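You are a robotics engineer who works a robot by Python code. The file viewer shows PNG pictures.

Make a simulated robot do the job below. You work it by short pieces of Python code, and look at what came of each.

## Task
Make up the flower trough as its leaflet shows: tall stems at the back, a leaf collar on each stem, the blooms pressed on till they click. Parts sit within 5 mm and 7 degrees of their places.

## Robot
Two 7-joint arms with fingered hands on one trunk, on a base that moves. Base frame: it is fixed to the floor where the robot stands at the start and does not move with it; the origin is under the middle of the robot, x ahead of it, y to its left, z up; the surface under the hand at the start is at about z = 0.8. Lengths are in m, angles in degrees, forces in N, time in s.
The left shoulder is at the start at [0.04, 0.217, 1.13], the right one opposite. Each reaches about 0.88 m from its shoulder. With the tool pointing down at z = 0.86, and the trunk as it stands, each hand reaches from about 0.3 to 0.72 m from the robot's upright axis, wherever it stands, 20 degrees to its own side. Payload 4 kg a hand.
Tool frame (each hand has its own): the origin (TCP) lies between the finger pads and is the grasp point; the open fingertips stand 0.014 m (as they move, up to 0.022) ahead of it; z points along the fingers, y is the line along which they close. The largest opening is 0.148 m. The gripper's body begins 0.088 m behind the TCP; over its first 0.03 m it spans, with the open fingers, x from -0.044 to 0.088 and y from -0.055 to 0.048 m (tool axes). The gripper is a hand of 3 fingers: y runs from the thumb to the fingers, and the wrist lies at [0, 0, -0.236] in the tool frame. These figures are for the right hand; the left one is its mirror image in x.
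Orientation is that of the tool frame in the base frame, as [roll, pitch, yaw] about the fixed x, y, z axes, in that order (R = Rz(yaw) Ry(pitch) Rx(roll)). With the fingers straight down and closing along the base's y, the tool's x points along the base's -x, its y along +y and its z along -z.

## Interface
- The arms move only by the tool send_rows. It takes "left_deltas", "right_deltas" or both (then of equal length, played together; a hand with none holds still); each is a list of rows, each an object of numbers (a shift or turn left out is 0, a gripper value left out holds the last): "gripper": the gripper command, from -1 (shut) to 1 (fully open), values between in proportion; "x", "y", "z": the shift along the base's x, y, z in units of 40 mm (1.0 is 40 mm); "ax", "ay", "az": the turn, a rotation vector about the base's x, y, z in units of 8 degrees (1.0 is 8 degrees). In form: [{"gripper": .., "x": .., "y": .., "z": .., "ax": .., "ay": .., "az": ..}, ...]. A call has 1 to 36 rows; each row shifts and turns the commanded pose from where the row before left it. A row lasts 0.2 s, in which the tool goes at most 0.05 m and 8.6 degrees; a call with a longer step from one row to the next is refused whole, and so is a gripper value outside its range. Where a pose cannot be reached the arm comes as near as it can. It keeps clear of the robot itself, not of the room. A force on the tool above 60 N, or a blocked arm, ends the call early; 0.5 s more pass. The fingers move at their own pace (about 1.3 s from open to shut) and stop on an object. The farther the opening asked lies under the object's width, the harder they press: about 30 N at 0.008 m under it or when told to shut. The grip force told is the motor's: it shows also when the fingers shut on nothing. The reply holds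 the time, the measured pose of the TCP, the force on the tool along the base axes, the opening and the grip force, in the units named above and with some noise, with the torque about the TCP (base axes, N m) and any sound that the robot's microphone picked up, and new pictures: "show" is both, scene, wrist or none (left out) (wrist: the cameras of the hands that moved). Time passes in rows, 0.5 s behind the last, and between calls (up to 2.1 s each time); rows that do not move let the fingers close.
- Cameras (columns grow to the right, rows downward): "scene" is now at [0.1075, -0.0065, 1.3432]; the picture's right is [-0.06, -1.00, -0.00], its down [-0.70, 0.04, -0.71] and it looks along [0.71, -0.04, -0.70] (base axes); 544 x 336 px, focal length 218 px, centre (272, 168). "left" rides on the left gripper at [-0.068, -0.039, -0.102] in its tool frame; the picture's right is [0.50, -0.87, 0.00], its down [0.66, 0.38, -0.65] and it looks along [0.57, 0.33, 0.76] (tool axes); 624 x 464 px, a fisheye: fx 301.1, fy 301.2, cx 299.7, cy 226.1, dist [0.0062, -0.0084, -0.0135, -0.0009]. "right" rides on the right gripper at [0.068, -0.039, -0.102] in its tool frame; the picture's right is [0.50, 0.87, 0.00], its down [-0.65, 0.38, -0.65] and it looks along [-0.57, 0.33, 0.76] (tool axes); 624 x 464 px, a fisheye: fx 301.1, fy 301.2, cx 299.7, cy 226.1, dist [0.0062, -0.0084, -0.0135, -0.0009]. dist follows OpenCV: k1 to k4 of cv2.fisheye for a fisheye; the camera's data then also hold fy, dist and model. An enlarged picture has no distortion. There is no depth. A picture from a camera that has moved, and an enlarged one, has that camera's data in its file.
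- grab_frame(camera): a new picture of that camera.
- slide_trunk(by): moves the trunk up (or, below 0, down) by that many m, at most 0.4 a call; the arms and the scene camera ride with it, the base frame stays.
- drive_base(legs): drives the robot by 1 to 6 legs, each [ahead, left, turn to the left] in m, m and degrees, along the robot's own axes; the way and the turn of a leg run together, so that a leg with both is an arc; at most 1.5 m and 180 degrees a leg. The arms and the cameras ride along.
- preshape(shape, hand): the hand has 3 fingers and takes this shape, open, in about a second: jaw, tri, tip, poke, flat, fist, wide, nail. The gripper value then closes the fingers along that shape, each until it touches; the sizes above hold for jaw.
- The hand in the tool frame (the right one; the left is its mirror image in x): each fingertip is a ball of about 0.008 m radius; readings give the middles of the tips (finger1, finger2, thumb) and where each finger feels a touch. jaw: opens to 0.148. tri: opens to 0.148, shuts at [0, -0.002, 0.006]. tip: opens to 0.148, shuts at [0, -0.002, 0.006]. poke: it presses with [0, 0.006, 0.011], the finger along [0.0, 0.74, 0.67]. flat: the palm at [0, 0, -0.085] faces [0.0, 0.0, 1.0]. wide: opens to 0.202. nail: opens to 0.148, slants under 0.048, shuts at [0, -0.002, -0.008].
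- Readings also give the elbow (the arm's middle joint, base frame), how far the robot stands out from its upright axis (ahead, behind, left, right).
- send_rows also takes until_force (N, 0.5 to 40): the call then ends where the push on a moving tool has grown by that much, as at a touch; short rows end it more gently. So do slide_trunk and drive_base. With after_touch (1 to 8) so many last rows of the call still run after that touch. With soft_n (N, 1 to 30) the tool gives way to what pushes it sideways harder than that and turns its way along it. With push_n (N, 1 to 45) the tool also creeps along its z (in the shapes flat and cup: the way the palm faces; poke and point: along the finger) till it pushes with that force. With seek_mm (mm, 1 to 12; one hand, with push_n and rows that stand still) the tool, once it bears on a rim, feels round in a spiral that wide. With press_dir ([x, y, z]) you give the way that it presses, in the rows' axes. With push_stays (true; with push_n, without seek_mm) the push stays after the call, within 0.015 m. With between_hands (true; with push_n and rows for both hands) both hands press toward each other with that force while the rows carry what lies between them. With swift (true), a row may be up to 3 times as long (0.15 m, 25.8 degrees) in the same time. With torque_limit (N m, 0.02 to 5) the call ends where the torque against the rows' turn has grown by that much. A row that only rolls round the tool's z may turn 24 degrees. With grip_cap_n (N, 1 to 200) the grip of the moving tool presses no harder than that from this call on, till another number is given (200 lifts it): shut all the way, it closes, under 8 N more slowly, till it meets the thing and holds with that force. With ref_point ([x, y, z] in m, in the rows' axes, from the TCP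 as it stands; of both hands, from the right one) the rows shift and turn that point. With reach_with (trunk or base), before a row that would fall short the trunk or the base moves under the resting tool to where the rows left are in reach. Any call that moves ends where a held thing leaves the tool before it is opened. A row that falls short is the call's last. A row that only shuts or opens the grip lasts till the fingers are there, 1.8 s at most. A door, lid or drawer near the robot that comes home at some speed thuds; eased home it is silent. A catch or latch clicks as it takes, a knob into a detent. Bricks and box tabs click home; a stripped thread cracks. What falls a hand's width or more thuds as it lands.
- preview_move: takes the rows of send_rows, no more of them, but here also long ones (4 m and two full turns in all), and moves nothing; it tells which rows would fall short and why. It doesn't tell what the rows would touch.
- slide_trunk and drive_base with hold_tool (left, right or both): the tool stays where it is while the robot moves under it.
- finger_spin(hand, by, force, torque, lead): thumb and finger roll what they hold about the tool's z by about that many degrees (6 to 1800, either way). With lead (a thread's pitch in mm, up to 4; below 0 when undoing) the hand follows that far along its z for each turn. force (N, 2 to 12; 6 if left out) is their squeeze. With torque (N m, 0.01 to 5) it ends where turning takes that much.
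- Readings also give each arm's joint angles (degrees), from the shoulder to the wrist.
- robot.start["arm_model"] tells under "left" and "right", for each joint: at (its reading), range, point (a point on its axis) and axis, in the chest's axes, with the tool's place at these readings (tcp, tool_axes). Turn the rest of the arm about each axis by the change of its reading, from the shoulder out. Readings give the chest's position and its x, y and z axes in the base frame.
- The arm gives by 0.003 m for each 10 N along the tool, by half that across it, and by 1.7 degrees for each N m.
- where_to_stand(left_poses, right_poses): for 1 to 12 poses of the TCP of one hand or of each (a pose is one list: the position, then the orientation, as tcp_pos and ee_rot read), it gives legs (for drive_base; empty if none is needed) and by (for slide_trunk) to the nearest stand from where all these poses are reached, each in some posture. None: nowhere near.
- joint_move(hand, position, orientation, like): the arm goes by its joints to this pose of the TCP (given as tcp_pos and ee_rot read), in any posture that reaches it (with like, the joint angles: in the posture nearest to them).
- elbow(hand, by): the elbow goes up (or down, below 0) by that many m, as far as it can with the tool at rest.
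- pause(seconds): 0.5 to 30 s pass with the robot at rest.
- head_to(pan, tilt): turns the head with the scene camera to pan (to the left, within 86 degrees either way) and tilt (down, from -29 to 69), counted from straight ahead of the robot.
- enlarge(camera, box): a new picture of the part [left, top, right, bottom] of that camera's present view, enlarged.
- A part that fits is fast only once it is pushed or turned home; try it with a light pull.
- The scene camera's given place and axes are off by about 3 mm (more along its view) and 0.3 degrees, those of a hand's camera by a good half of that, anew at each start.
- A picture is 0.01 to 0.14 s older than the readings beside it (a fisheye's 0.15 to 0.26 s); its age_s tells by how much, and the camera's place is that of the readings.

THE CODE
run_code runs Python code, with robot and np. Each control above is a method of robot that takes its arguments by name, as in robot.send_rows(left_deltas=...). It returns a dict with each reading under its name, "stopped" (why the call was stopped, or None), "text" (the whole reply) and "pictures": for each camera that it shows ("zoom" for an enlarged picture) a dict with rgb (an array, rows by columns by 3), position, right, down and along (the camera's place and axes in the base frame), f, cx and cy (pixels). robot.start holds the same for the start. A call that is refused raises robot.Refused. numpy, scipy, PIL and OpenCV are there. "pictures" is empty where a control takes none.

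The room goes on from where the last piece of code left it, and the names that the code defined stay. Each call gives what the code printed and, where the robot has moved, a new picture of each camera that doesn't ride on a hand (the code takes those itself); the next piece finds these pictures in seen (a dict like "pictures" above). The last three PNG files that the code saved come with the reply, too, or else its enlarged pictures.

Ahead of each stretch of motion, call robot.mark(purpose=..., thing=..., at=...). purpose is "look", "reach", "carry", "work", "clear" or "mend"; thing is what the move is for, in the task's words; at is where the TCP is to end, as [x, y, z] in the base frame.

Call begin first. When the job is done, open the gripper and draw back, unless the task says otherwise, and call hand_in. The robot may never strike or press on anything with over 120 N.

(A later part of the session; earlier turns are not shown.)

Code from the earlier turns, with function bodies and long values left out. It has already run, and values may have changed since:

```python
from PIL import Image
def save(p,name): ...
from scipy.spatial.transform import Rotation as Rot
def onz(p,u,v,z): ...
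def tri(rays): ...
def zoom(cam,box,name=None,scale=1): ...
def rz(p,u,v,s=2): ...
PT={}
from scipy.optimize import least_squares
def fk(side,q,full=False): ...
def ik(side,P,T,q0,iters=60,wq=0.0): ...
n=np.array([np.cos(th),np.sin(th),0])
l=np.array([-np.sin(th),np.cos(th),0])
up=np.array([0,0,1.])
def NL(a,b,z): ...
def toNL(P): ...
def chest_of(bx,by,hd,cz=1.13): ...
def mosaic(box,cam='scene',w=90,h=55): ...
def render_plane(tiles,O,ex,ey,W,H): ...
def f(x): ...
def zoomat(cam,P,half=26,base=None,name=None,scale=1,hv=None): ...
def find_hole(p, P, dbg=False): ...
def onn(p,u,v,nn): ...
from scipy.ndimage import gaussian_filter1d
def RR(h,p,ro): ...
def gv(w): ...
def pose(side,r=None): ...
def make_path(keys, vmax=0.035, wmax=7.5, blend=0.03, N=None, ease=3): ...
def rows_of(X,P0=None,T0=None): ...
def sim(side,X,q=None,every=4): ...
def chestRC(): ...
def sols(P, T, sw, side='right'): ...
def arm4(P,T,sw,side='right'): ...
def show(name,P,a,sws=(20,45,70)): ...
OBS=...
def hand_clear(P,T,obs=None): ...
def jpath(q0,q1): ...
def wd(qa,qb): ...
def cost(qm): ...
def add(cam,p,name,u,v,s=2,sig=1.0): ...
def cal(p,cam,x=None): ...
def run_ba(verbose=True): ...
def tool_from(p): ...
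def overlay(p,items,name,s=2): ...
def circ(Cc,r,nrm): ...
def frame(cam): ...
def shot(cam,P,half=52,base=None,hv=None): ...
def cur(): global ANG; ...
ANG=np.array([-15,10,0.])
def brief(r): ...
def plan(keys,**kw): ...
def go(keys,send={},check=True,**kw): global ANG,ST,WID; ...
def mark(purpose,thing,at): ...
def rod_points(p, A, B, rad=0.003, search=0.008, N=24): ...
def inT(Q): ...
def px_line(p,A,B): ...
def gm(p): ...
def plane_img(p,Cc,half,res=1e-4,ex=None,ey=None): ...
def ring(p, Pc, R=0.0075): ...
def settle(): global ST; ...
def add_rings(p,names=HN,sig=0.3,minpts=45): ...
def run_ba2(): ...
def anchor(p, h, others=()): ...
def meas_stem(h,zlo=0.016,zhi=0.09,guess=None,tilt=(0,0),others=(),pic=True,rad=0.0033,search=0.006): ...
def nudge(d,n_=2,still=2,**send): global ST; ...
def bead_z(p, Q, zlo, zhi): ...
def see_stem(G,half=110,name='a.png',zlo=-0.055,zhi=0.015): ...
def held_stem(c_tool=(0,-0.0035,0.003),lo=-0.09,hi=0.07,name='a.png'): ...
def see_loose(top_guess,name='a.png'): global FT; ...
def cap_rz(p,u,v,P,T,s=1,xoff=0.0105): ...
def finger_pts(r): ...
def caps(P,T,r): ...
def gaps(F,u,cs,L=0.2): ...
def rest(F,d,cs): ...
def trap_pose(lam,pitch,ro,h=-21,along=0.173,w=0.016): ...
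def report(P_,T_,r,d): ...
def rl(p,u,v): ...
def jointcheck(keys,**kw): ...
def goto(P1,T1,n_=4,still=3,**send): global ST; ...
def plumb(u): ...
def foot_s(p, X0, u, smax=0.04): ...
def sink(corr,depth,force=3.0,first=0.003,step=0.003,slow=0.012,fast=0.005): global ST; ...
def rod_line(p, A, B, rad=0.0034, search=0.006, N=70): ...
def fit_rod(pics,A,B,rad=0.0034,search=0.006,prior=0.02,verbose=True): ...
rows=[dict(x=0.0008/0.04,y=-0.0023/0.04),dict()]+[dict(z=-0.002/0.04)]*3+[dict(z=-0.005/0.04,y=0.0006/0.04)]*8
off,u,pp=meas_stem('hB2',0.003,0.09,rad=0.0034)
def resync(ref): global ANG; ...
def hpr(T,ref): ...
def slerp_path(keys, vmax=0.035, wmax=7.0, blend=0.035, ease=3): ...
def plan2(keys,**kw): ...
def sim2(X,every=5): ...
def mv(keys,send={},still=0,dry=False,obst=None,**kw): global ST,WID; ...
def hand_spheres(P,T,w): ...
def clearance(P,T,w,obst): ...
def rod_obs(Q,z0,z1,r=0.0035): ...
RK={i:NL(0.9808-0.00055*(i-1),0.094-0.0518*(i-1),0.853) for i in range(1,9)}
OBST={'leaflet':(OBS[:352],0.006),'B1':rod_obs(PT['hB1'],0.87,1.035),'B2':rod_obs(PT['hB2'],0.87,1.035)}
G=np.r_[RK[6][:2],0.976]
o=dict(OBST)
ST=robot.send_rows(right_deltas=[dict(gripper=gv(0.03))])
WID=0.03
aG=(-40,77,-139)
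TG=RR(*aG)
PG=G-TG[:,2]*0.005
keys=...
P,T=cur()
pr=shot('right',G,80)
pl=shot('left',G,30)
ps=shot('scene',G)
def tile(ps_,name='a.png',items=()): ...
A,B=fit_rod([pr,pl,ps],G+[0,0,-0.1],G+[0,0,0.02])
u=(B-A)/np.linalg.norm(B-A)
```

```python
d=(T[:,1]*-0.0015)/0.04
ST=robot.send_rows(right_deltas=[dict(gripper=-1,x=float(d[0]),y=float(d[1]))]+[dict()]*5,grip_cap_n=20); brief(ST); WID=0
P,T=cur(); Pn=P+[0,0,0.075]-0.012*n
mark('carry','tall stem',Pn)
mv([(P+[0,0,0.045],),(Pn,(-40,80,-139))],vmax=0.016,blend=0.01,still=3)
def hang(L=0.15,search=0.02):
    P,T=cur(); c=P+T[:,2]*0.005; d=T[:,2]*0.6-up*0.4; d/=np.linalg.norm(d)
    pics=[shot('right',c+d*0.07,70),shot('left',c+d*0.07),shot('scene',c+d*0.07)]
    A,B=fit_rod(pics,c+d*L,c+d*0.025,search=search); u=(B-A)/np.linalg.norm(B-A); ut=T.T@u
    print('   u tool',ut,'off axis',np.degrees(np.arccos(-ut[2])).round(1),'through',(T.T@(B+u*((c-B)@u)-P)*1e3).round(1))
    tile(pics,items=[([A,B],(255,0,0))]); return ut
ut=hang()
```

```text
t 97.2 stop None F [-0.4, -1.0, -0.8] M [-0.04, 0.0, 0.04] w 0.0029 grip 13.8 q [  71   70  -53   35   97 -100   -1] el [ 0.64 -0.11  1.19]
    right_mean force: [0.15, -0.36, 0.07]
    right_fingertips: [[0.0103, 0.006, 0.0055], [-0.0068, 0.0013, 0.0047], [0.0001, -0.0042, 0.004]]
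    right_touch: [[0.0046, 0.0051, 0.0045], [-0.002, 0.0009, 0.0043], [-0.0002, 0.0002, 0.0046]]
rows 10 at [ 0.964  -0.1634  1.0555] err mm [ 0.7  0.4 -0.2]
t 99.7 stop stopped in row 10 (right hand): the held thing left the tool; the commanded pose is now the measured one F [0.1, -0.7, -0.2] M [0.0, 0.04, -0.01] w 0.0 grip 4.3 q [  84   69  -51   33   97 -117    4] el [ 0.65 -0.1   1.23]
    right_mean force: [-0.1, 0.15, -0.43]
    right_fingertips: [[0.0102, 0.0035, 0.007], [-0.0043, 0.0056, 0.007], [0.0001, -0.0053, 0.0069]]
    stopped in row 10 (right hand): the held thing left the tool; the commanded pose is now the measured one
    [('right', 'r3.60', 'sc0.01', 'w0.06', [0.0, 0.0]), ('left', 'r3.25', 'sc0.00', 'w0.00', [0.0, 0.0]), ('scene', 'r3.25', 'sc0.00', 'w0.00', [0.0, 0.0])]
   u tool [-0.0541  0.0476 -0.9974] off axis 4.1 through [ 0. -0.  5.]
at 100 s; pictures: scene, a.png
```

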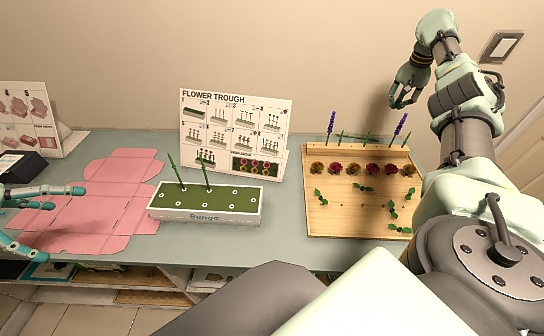

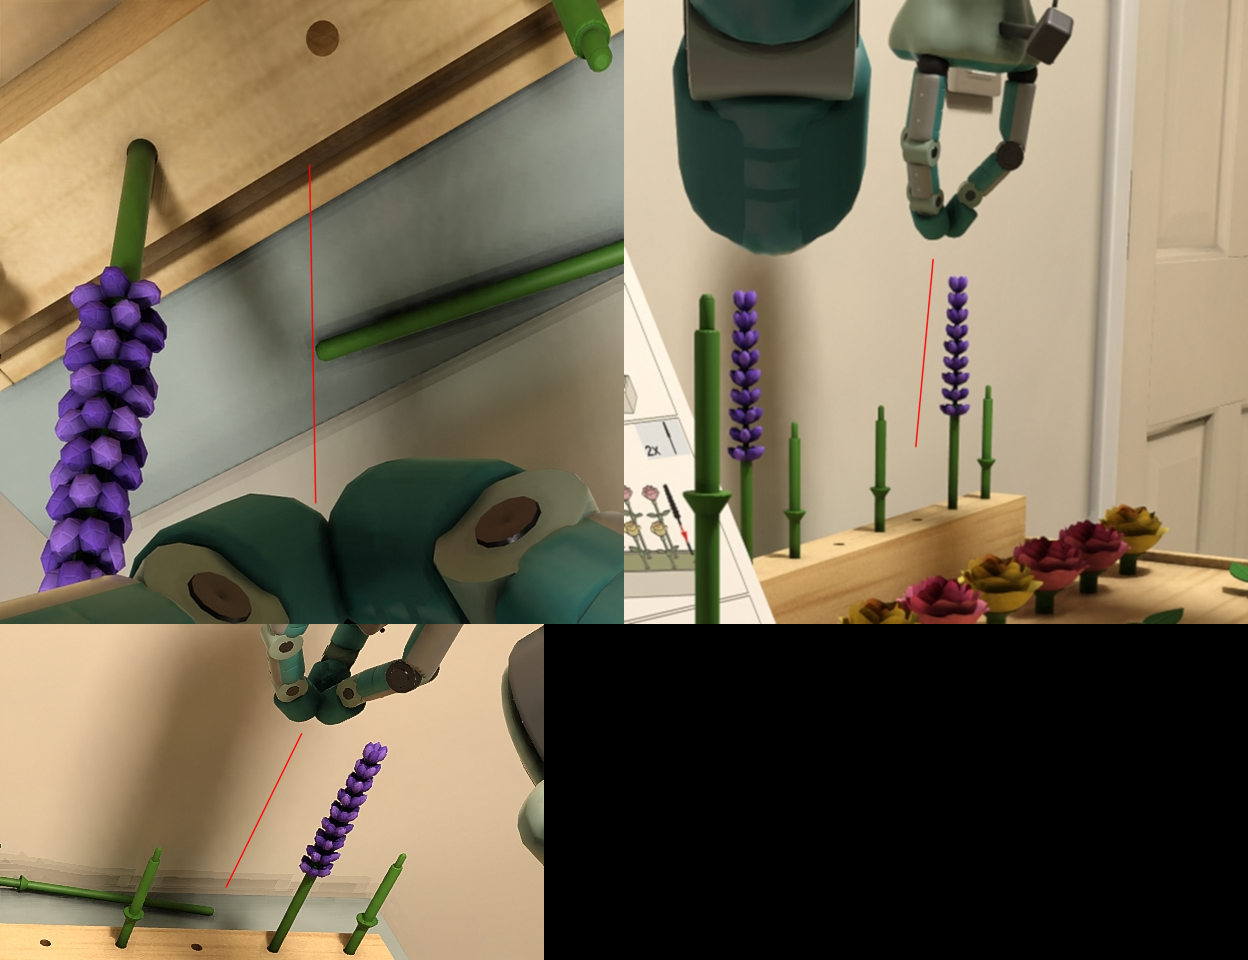

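```python
settle(); brief(ST)
P,T=cur(); Rf=frame('right'); save(Rf,'c.png')
Q=NL(1.055,-0.08,0.805)
pr=shot('right',Q,120); ps=shot('scene',Q,52); overlay(pr,[],'a.png'); overlay(ps,[],'b.png');
```

```text
t 100.5 stop None F [-0.3, 0.4, -0.2] M [0.0, -0.03, -0.01] w 0.0 grip 19.1 q [  84   69  -51   33   97 -117    4] el [ 0.65 -0.1   1.23]
    right_mean force: [0.3, 0.09, 0.14]
    right_fingertips: [[0.0084, 0.0013, 0.007], [-0.0018, 0.0055, 0.0064], [0.0001, -0.0036, 0.0053]]
at 100 s; pictures: scene, c.png, a.png, b.png
```

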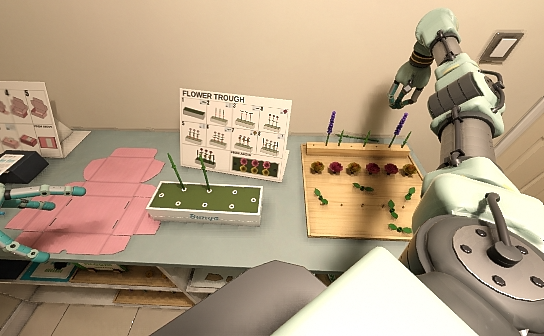

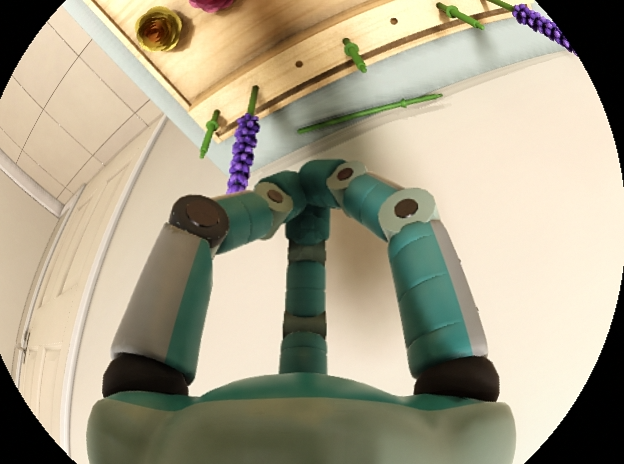

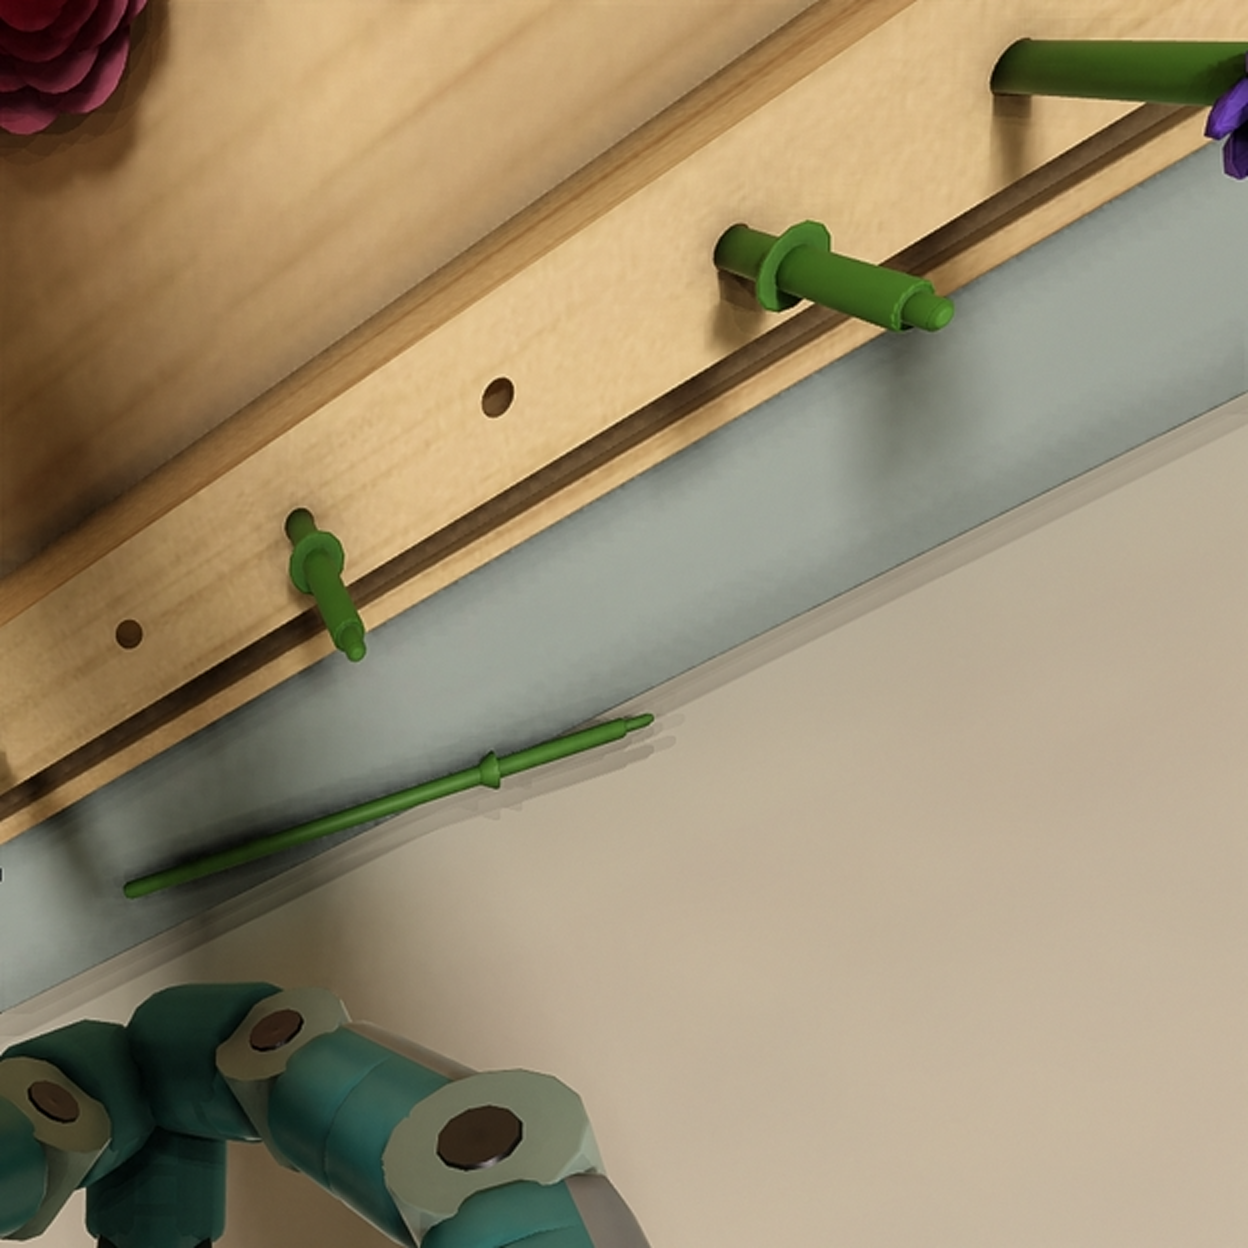

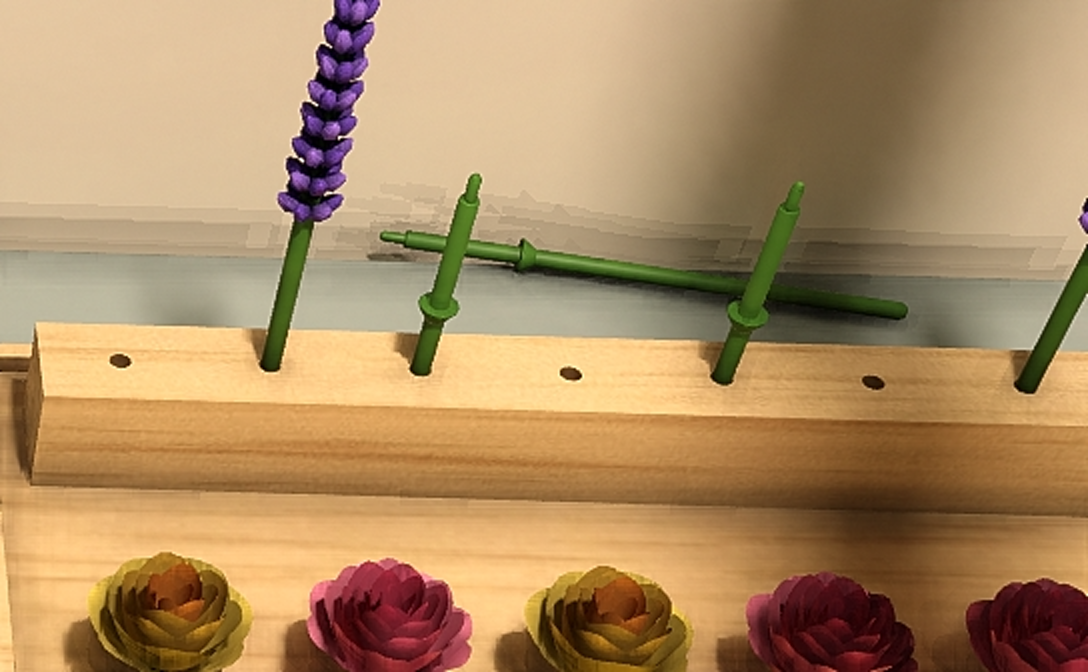

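```python
Fo,e=tri([rz(pr,128,890),rz(ps,904,311)]); print('foot',toNL(Fo),e)
Bd,e=tri([rz(pr,494,769),rz(ps,523,255)]); print('bead',toNL(Bd),e)
Tp,e=tri([rz(pr,652,718),rz(ps,381,236)]); print('top',toNL(Tp),e,np.linalg.norm(Tp-Fo))
def oz(p,u,v,z): return toNL(onz(p,(u+.5)/2-.5,(v+.5)/2-.5,z))
for z in (0.802,):
    print('edge',oz(pr,0,1010,z),oz(pr,500,757,z),oz(pr,1247,393,z),oz(ps,0,252,z),oz(ps,1080,281,z))
print('tray back outer (z .82)',oz(pr,0,843,0.82),oz(pr,1200,165,0.82),'rack back',oz(pr,0,800,0.853),oz(pr,1150,103,0.853),'rack front',oz(ps,45,397,0.853),oz(ps,1080,427,0.853))
for i,(a,b) in {4:((498,397),(570,373)),6:((129,633),(873,382))}.items(): print(i,toNL(tri([rz(pr,*a),rz(ps,*b)])[0]))
Rf2=zoom('right',[40,60,260,280],'a.png',2); zs=zoom('scene',[380,20,544,200],'b.png',2); Lf=frame('left'); zl=zoom('left',[180,200,330,350],'c.png',2)
```

```text
foot [ 1.0718 -0.2175  0.8098] [0.0018788667055998686, 0.0018788667056000284]
bead [ 1.0949 -0.0771  0.8141] [0.0013886170447805443, 0.001388617044780592]
top [ 1.1059 -0.0243  0.8131] [0.0012876114132151309, 0.0012876114132153373] 0.19623583587854196
edge [ 1.101  -0.3002  0.802 ] [ 1.1007 -0.0716  0.802 ] [1.1046 0.1433 0.802 ] [1.1014 0.1236 0.802 ] [ 1.1028 -0.2997  0.802 ]
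tray back outer (z .82) [ 1.025  -0.2438  0.82  ] [1.0298 0.1058 0.82  ] rack back [ 0.9979 -0.2221  0.853 ] [0.9976 0.0714 0.853 ] rack front [0.9543 0.1224 0.853 ] [ 0.955  -0.2286  0.853 ]
4 [ 0.9755 -0.0595  0.8542]
6 [ 0.9753 -0.1629  0.854 ]
at 100 s; pictures: a.png, b.png, c.png
```

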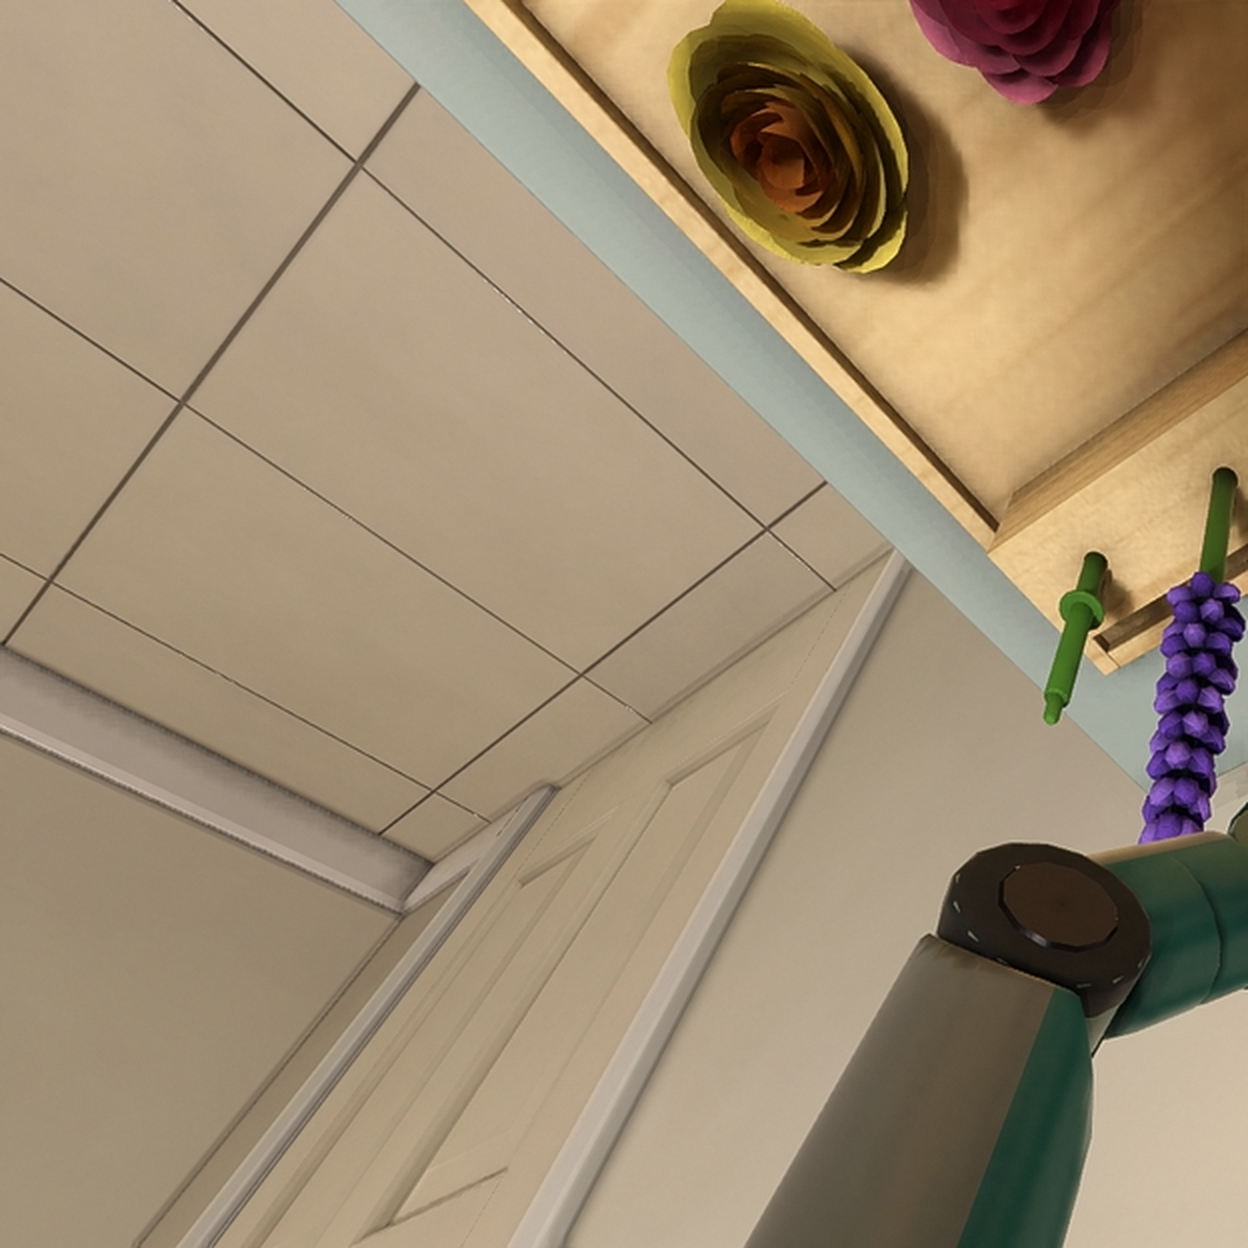

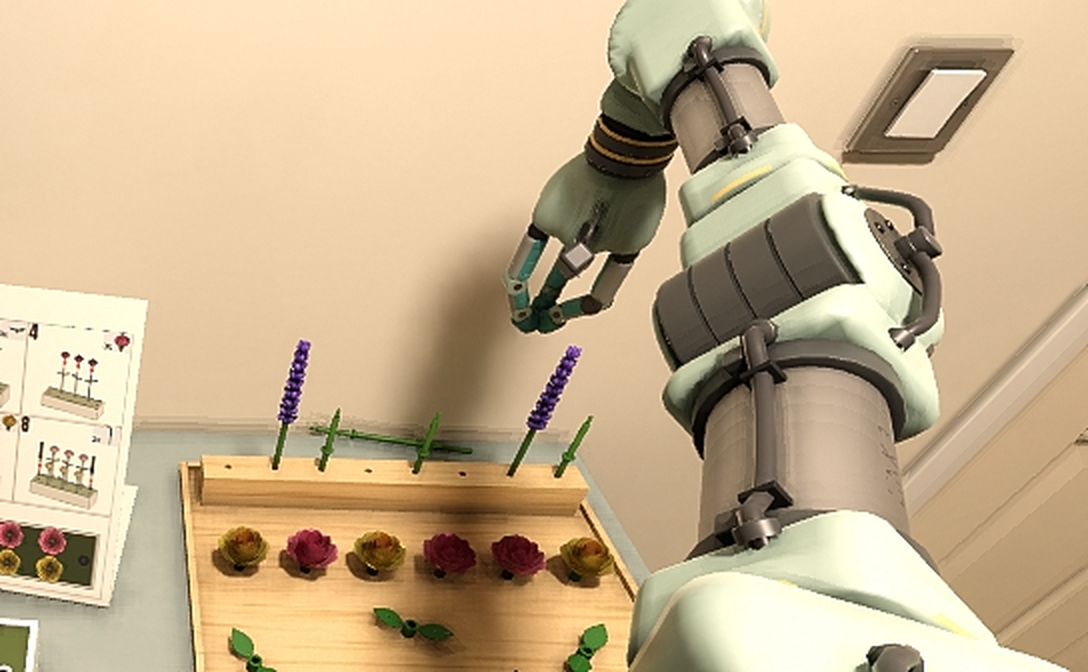

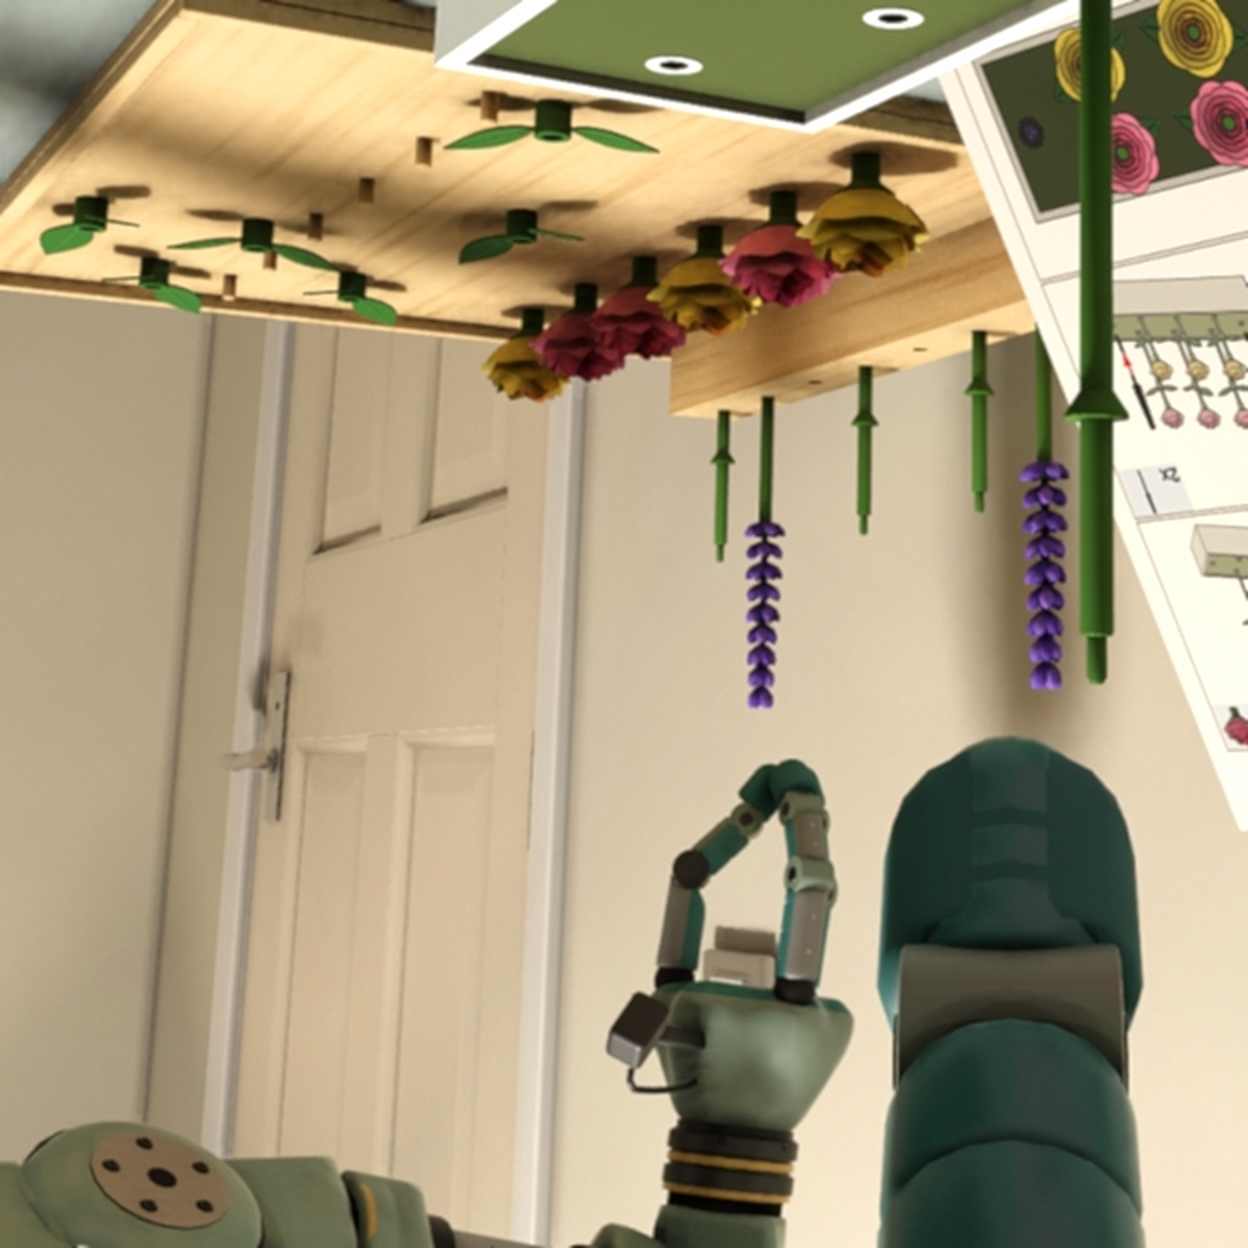

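```python
cR=cal(Rf2,'right'); cS=cal(zs,'scene'); cL=cal(zl,'left')
print('door bottom',oz(cR,553,786,0.005),oz(cR,895,550,0.005),'side wall',oz(cR,0,643,0),oz(cR,432,862,0))
print('table right edge',oz(cR,335,0,0.802),oz(cR,1140,785,0.802))
def vline(pairs):
    A=[];b=[]
    for p,u,v in pairs:
        o,d=rz(p,u,v); c=np.array([-d[1],d[0]]); c/=np.linalg.norm(c); A.append(c); b.append(c@o[:2])
    x=np.linalg.lstsq(np.array(A),np.array(b),rcond=None)[0]; return toNL(np.r_[x,0]),np.array(A)@x-b
print('casing outer',vline([(cR,912,570),(cR,555,1247),(cL,585,420),(cL,553,1150),(cS,1087,283),(cS,965,420)]))
sw=zoom('scene',[470,20,544,80],'a.png',2)
sw0=zoom('right',[200,60,460,200],'b.png',2)
```

```text
door bottom [ 1.1081 -1.6466  0.005 ] [ 1.121  -0.8953  0.005 ] side wall [ 0.6166 -1.9852  0.    ] [ 1.0945 -1.9899  0.    ]
table right edge [ 0.7842 -0.3498  0.802 ] [ 1.0875 -0.3504  0.802 ]
casing outer (array([ 1.118 , -0.8103,  0.    ]), array([-0.0007,  0.0015, -0.0007, -0.0004, -0.0036,  0.0039]))
at 100 s; pictures: a.png, b.png
```

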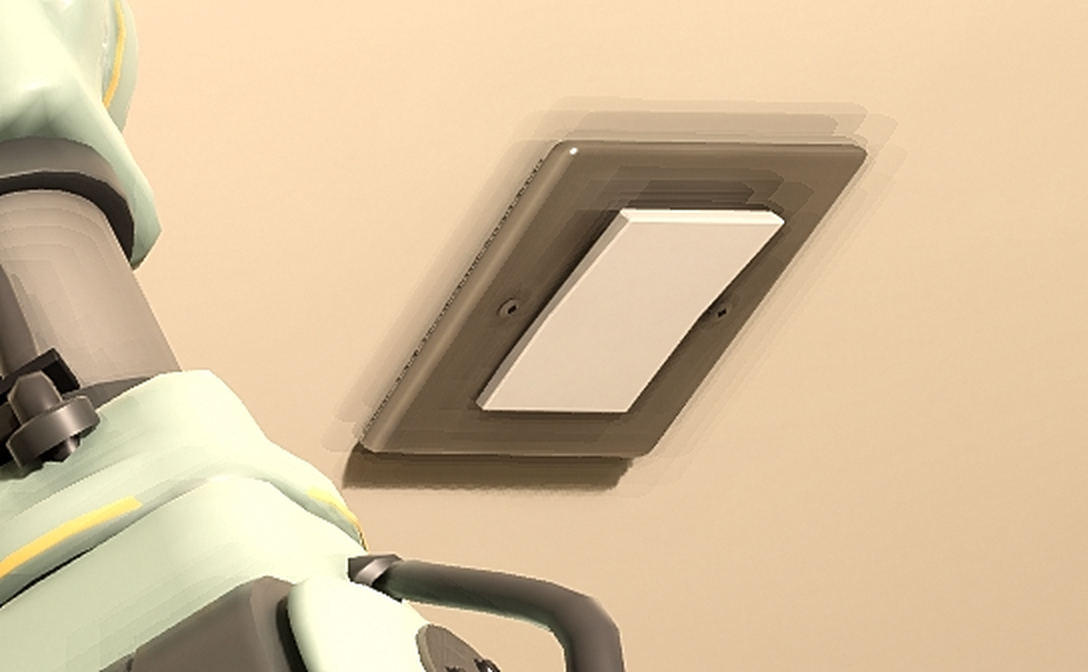

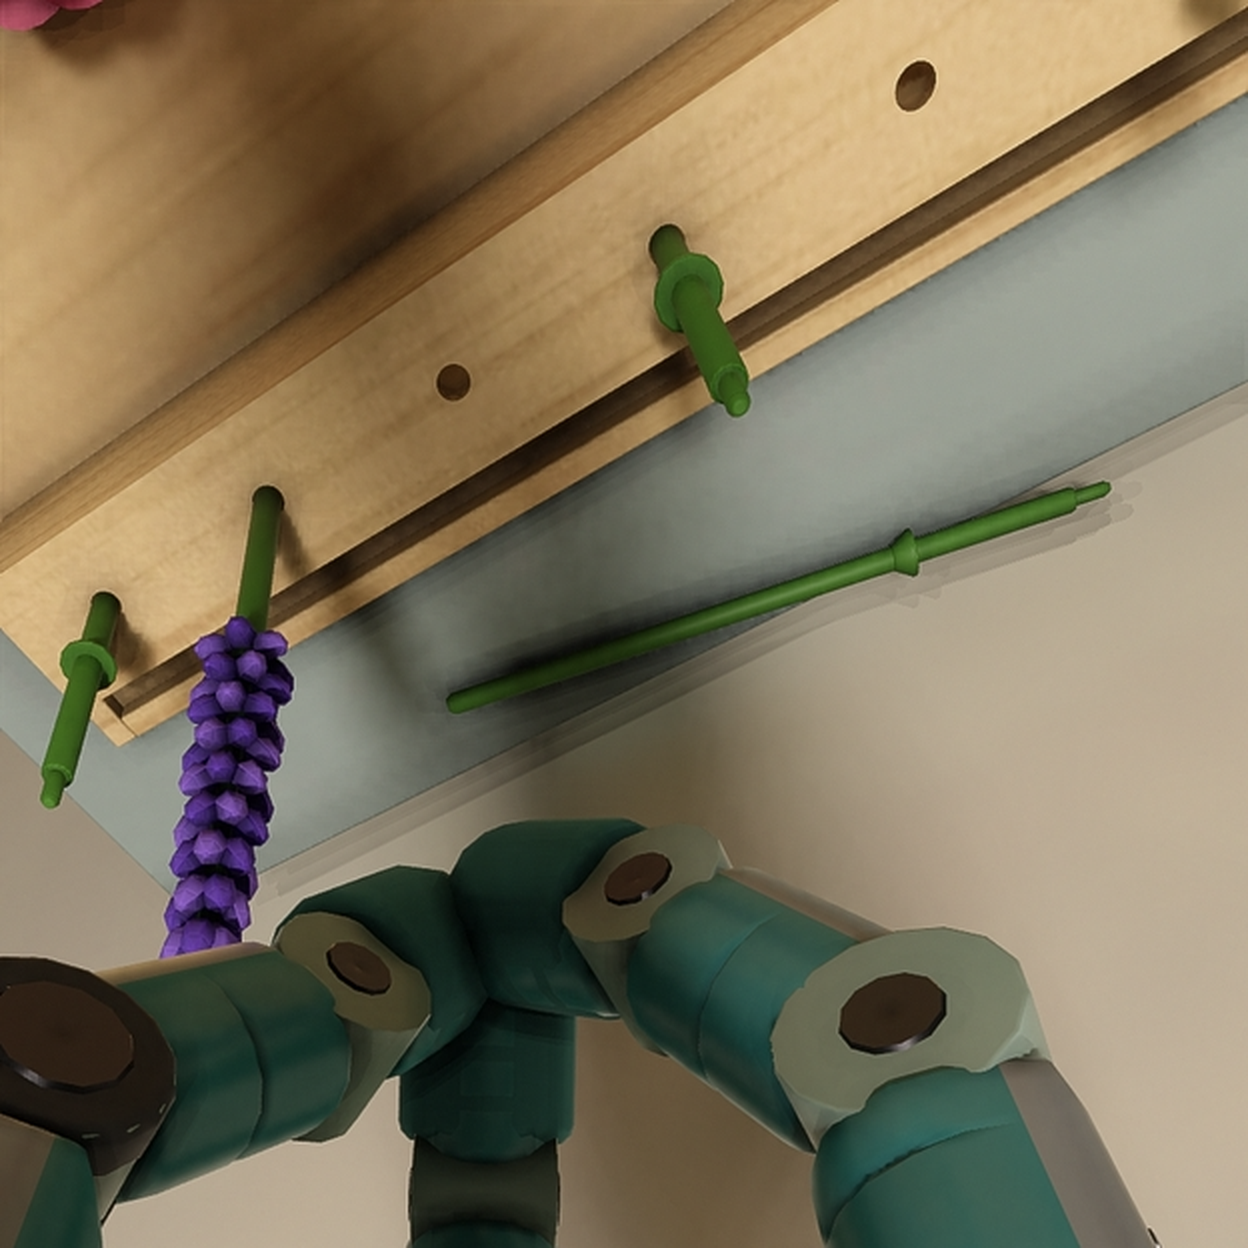

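```python
Q,e=tri([rz(cL,706,951),rz(cal(sw,'scene'),652,456)]); print('switch corner',toNL(Q),e)
c0=cal(sw0,'right')
print('foot',oz(c0,452,703,0.8058),'bead',oz(c0,909,553,0.8087),'top',oz(c0,1110,488,0.810))
print('scene foot',oz(ps,904,311,0.8058),'bead',oz(ps,523,255,0.8087),'top',oz(ps,381,236,0.810))
print('edge',oz(c0,260,872,0.802),oz(c0,1247,381,0.802))
for h in (4,6): print(h,oz(c0,*{4:(915,85),6:(453,382)}[h],0.8535))
ST=robot.preshape(shape='nail',hand='right') if False else ST
```

```text
switch corner [ 1.1099 -0.5506  1.1541] [0.0007748715396403474, 0.000774871539640538]
foot [ 1.0752 -0.2172  0.8058] bead [ 1.1001 -0.076   0.8087] top [ 1.1097 -0.0221  0.81  ]
scene foot [ 1.0758 -0.222   0.8058] bead [ 1.1004 -0.0804  0.8087] top [ 1.1083 -0.026   0.81  ]
edge [ 1.1021 -0.3156  0.802 ] [1.1037 0.0162 0.802 ]
4 [ 0.9766 -0.0584  0.8535]
6 [ 0.9765 -0.1618  0.8535]
at 100 s; pictures: none, as the robot has not moved
```

```python
P,T=cur()
mark('mend','tall stem',P)
ST=robot.preshape(shape='nail',hand='right'); brief(ST)
ST=robot.send_rows(right_deltas=[dict(gripper=gv(0.022)),dict(),dict()]); WID=0.022; brief(ST)
P,T=cur(); pr=shot('right',P,130); pl=shot('left',P+[0,0,0.03],30); ps=shot('scene',P+[0,0,0.03],40); pq=shot('right',NL(1.09,-0.12,0.805),90)
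tile([pr,pl,ps,pq])
```

```text
t 101.4 stop None F [0.7, -1.0, -0.1] M [0.02, 0.0, 0.0] w 0.1376 grip 0.1 q [  84   69  -51   33   97 -117    4] el [ 0.65 -0.1   1.23]
    right_fingertips: [[0.0642, 0.0371, 0.0092], [-0.068, 0.0389, 0.0072], [0.0003, -0.0792, 0.0073]]
t 104.8 stop None F [-0.3, 0.2, -0.2] M [0.02, -0.03, 0.0] w 0.0211 grip 0.1 q [  84   69  -51   33   97 -117    4] el [ 0.65 -0.1   1.23]
    right_mean force: [-0.02, -0.09, 0.03]
    right_fingertips: [[0.0164, 0.0104, -0.0077], [-0.0169, 0.0096, -0.0081], [0.0002, -0.0197, -0.009]]
at 105 s; pictures: scene, a.png
```

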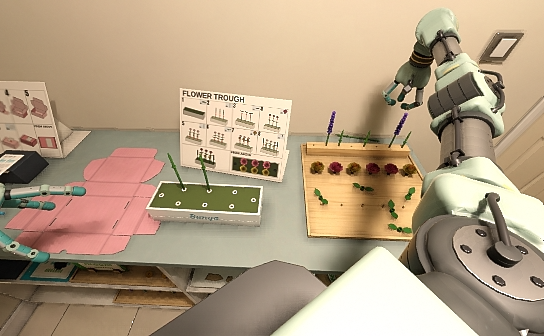

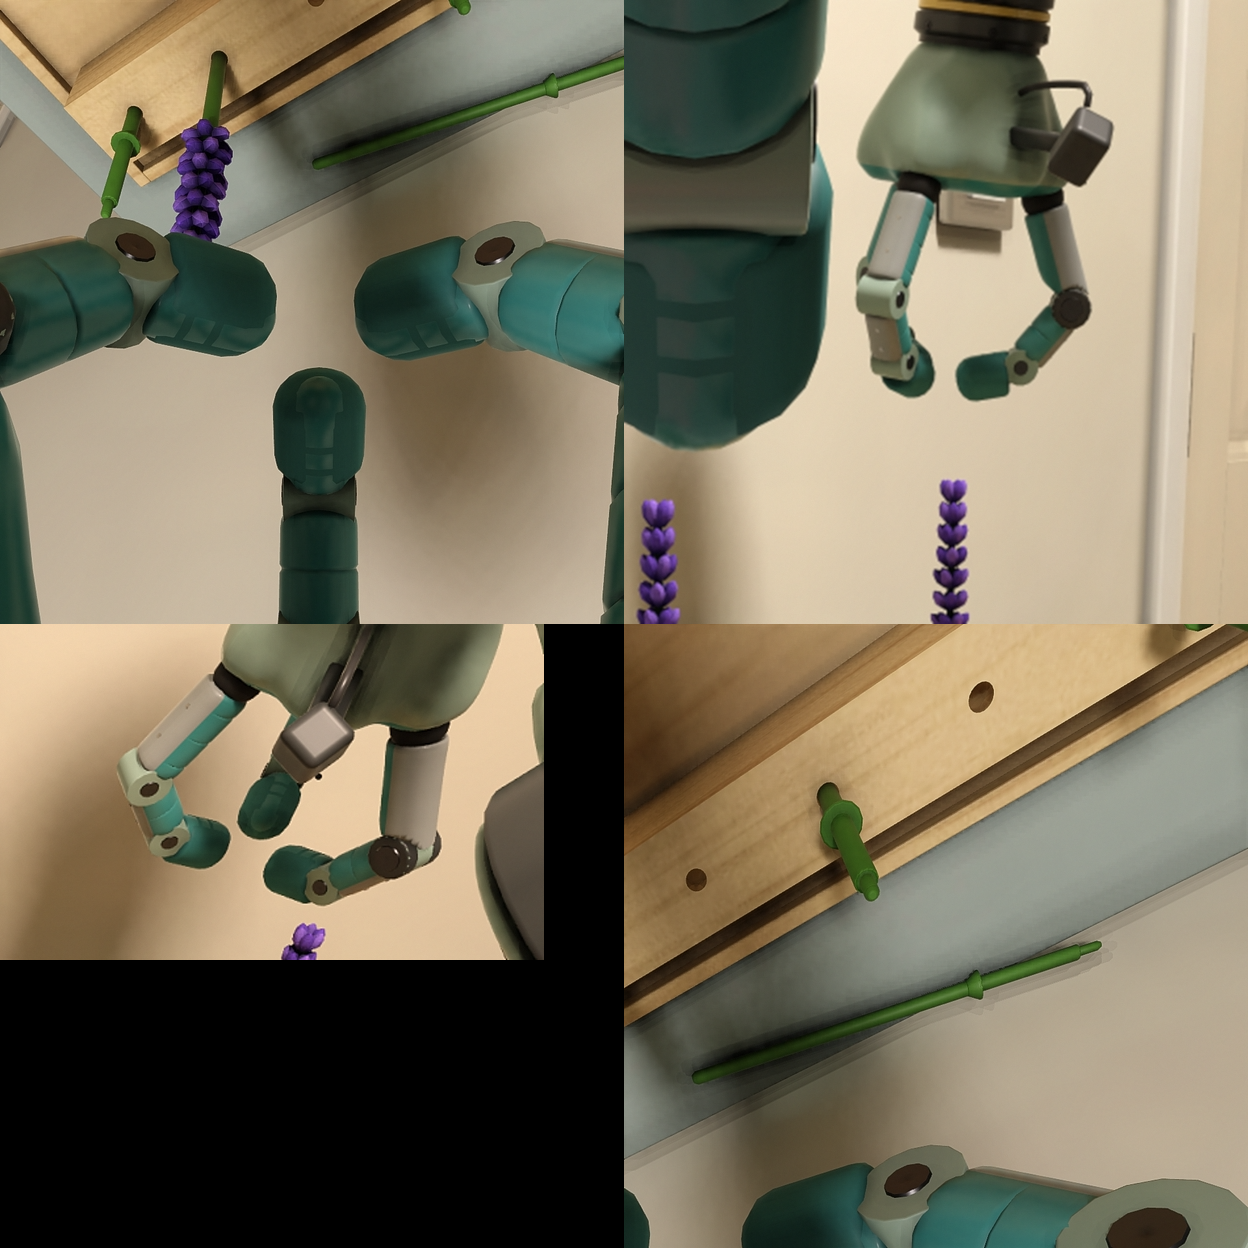

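```python
print('nail distal',cap_rz(pr,131,247,P,T))
Sf=frame('scene'); zf=cal(zoom('scene',[130,235,400,336],'a.png',2),'scene'); Lf=frame('left'); zl=cal(zoom('left',[130,0,300,240],'b.png',2),'left')
print(toNL(onz(Sf,100,259,0.802)),toNL(onz(Sf,340,272,0.802)))
```

```text
nail distal (np.float64(39.750523675272525), np.float64(-17.842530606582947))
[0.4939 0.7474 0.802 ] [0.4875 0.0588 0.802 ]
at 105 s; pictures: a.png, b.png
```

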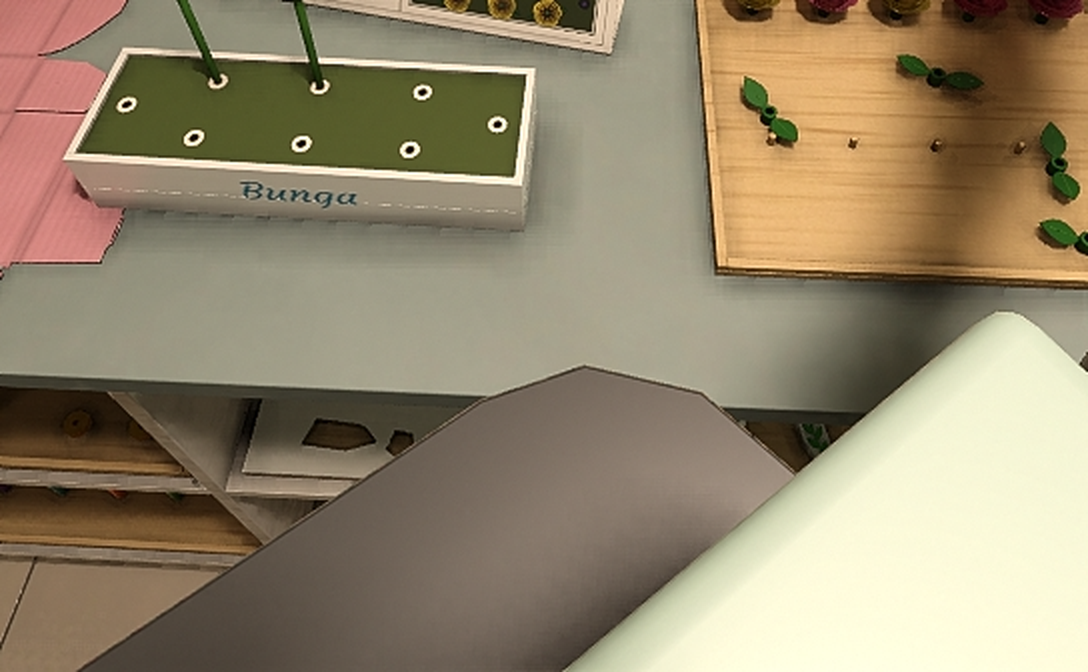

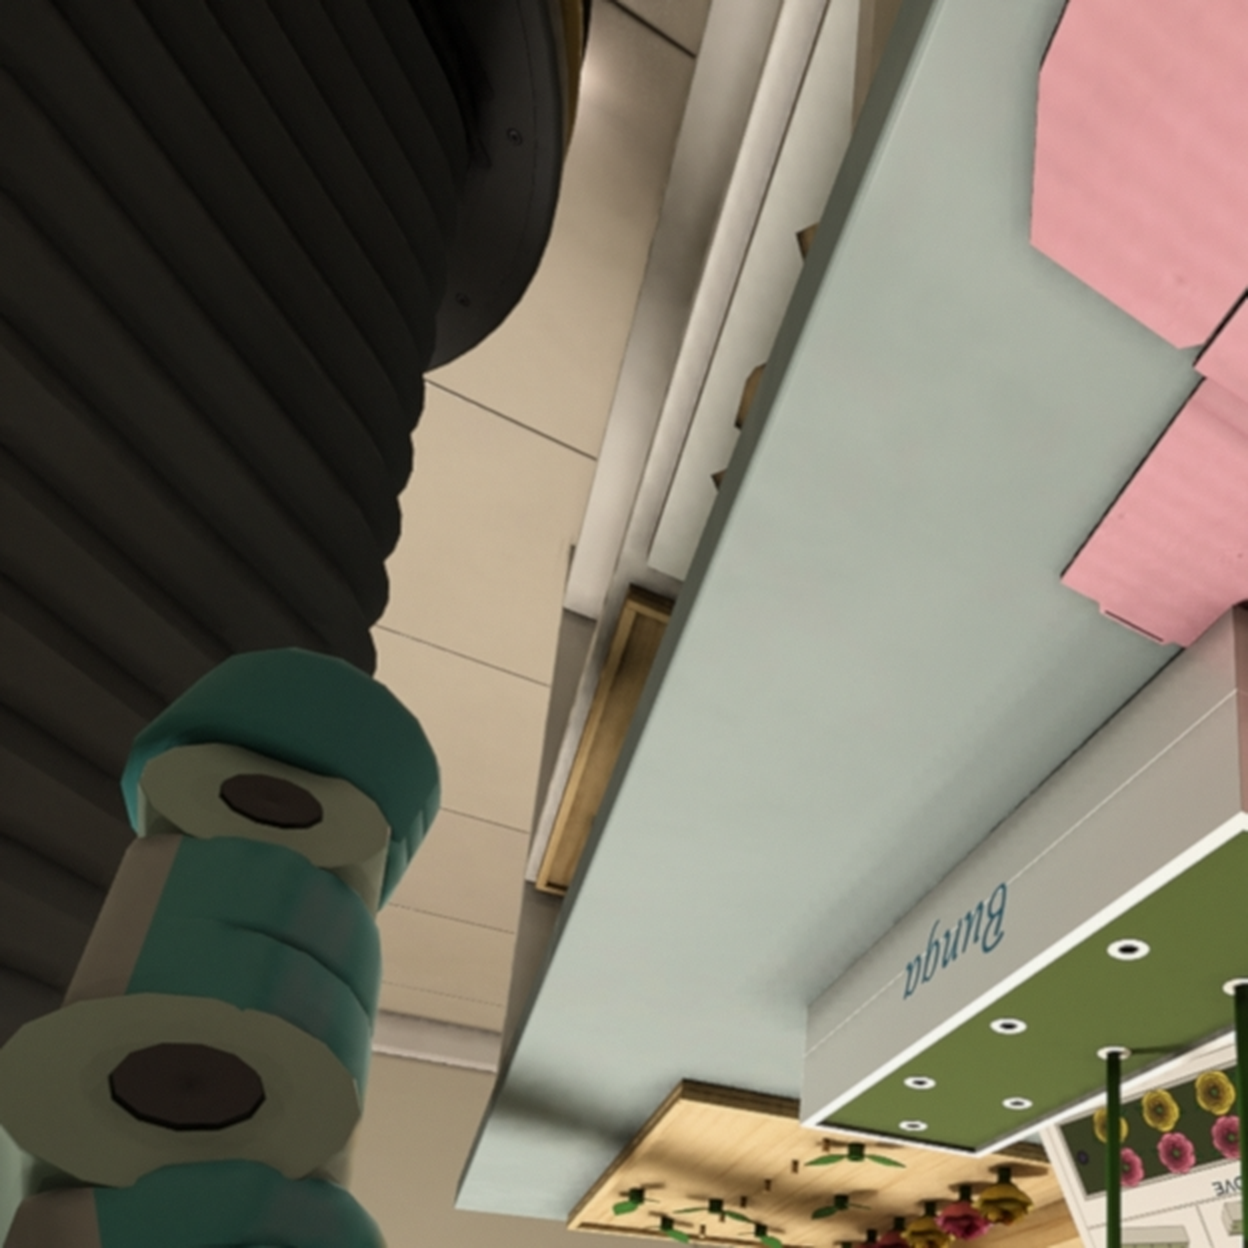

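```python
print('top edge',oz(zl,935,0,0.802),oz(zl,458,1205,0.802),'side panel floor',oz(zl,570,546,0.0),'bottom shelf',oz(zl,565,608,0.08),oz(zl,710,0,0.08),'mid shelf',oz(zl,528,880,0.42),oz(zl,783,0,0.42))
def vl_n(p,u,v,ll):
    o,d=rz(p,u,v); return toNL(o+d*(ll-o@l)/(d@l))
print('panel edge',vl_n(zl,570,546,-0.32),vl_n(zl,501,1060,-0.32),vl_n(zl,565,608,-0.31),vl_n(zl,528,880,-0.31))
STEM0=NL(1.0755,-0.2196,0.8058); STEM1=NL(1.1002,-0.0782,0.8087); us=(STEM1-STEM0)/np.linalg.norm(STEM1-STEM0)
def box_obs(n0,n1,l0,l1,z0,z1,st=0.005):
    g=np.array(np.meshgrid(np.arange(n0,n1+1e-6,st),np.arange(l0,l1+1e-6,st),np.arange(z0,z1+1e-6,st))).reshape(3,-1).T
    return g[:,:1]*n+g[:,1:2]*l+g[:,2:]*up,0.0
for i in range(1,9): RK[i]=NL(0.978,0.0945-0.0518*(i-1),0.853)
ORES={k:v for k,v in OBST.items() if k[0]=='s'}
ORES.update(wall=box_obs(1.121,1.121,-0.3,0,0.8,1.2),rack=box_obs(0.988,0.998,-0.3,0,0.843,0.853),rim=box_obs(1.022,1.027,-0.3,0,0.82,0.82))
def each_clear(P,T,w,obst): return {k:round(clearance(P,T,w,{k:v})[0]*1e3,1) for k,v in obst.items()}
for s_,tau in ((0.05,11),(0.05,13)):
    T_=RR(-21,90-tau,-90); S=STEM0+us*s_; P_=S-T_@np.array([0,-0.0025,0.0115])
    print(toNL(P_),each_clear(P_,T_,0.026,ORES))
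    b=NL(0.2,-0.06,0); C_,Rb_=chest_of(b[0],b[1],51,1.14); q,e=ik('right',Rb_.T@(P_-C_),Rb_.T@T_,[60,70,-50,30,90,-90,40]); pts=fk('right',q,True)[2]@Rb_.T+C_
    fa=pts[3]+(pts[5]-pts[3])*np.linspace(0,1,30)[:,None]; print(q.round(),e,toNL(pts[3]),toNL(pts[5]),'forearm axis to s7 top',np.linalg.norm(fa-np.r_[RK[7][:2],1.005],axis=1).min())
```

```text
top edge [0.4899 0.7158 0.802 ] [ 0.4905 -0.3351  0.802 ] side panel floor [ 0.5087 -0.343   0.    ] bottom shelf [ 0.5127 -0.3501  0.08  ] [0.5099 0.2823 0.08  ] mid shelf [ 0.5147 -0.3764  0.42  ] [0.5121 0.494  0.42  ]
panel edge [ 0.5073 -0.32    0.0205] [ 0.5091 -0.32    0.6524] [ 0.5102 -0.31    0.1128] [ 0.5105 -0.31    0.4546]
[ 1.0844 -0.1704  0.8186] {'s2': 117.8, 's7': 29.1, 's3': 77.1, 's5': 26.0, 's8': 87.1, 'wall': 8.2, 'rack': 16.9, 'rim': 11.9}
[ 20.  91. -60.  33. 144. -70.  28.] 0.00019406613422870783 [ 0.7713 -0.1813  1.127 ] [ 1.0396 -0.1702  1.05  ] forearm axis to s7 top 0.07472386771155581
[ 1.084  -0.1704  0.8186] {'s2': 116.7, 's7': 22.6, 's3': 75.5, 's5': 22.4, 's8': 83.9, 'wall': 10.2, 'rack': 15.3, 'rim': 10.1}
[ 20.  94. -67.  39. 145. -62.  27.] 2.5496555970781675e-05 [ 0.7691 -0.1902  1.1436] [ 1.0309 -0.1703  1.0482] forearm axis to s7 top 0.07302201552440454
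at 105 s; pictures: none, as the robot has not moved
```

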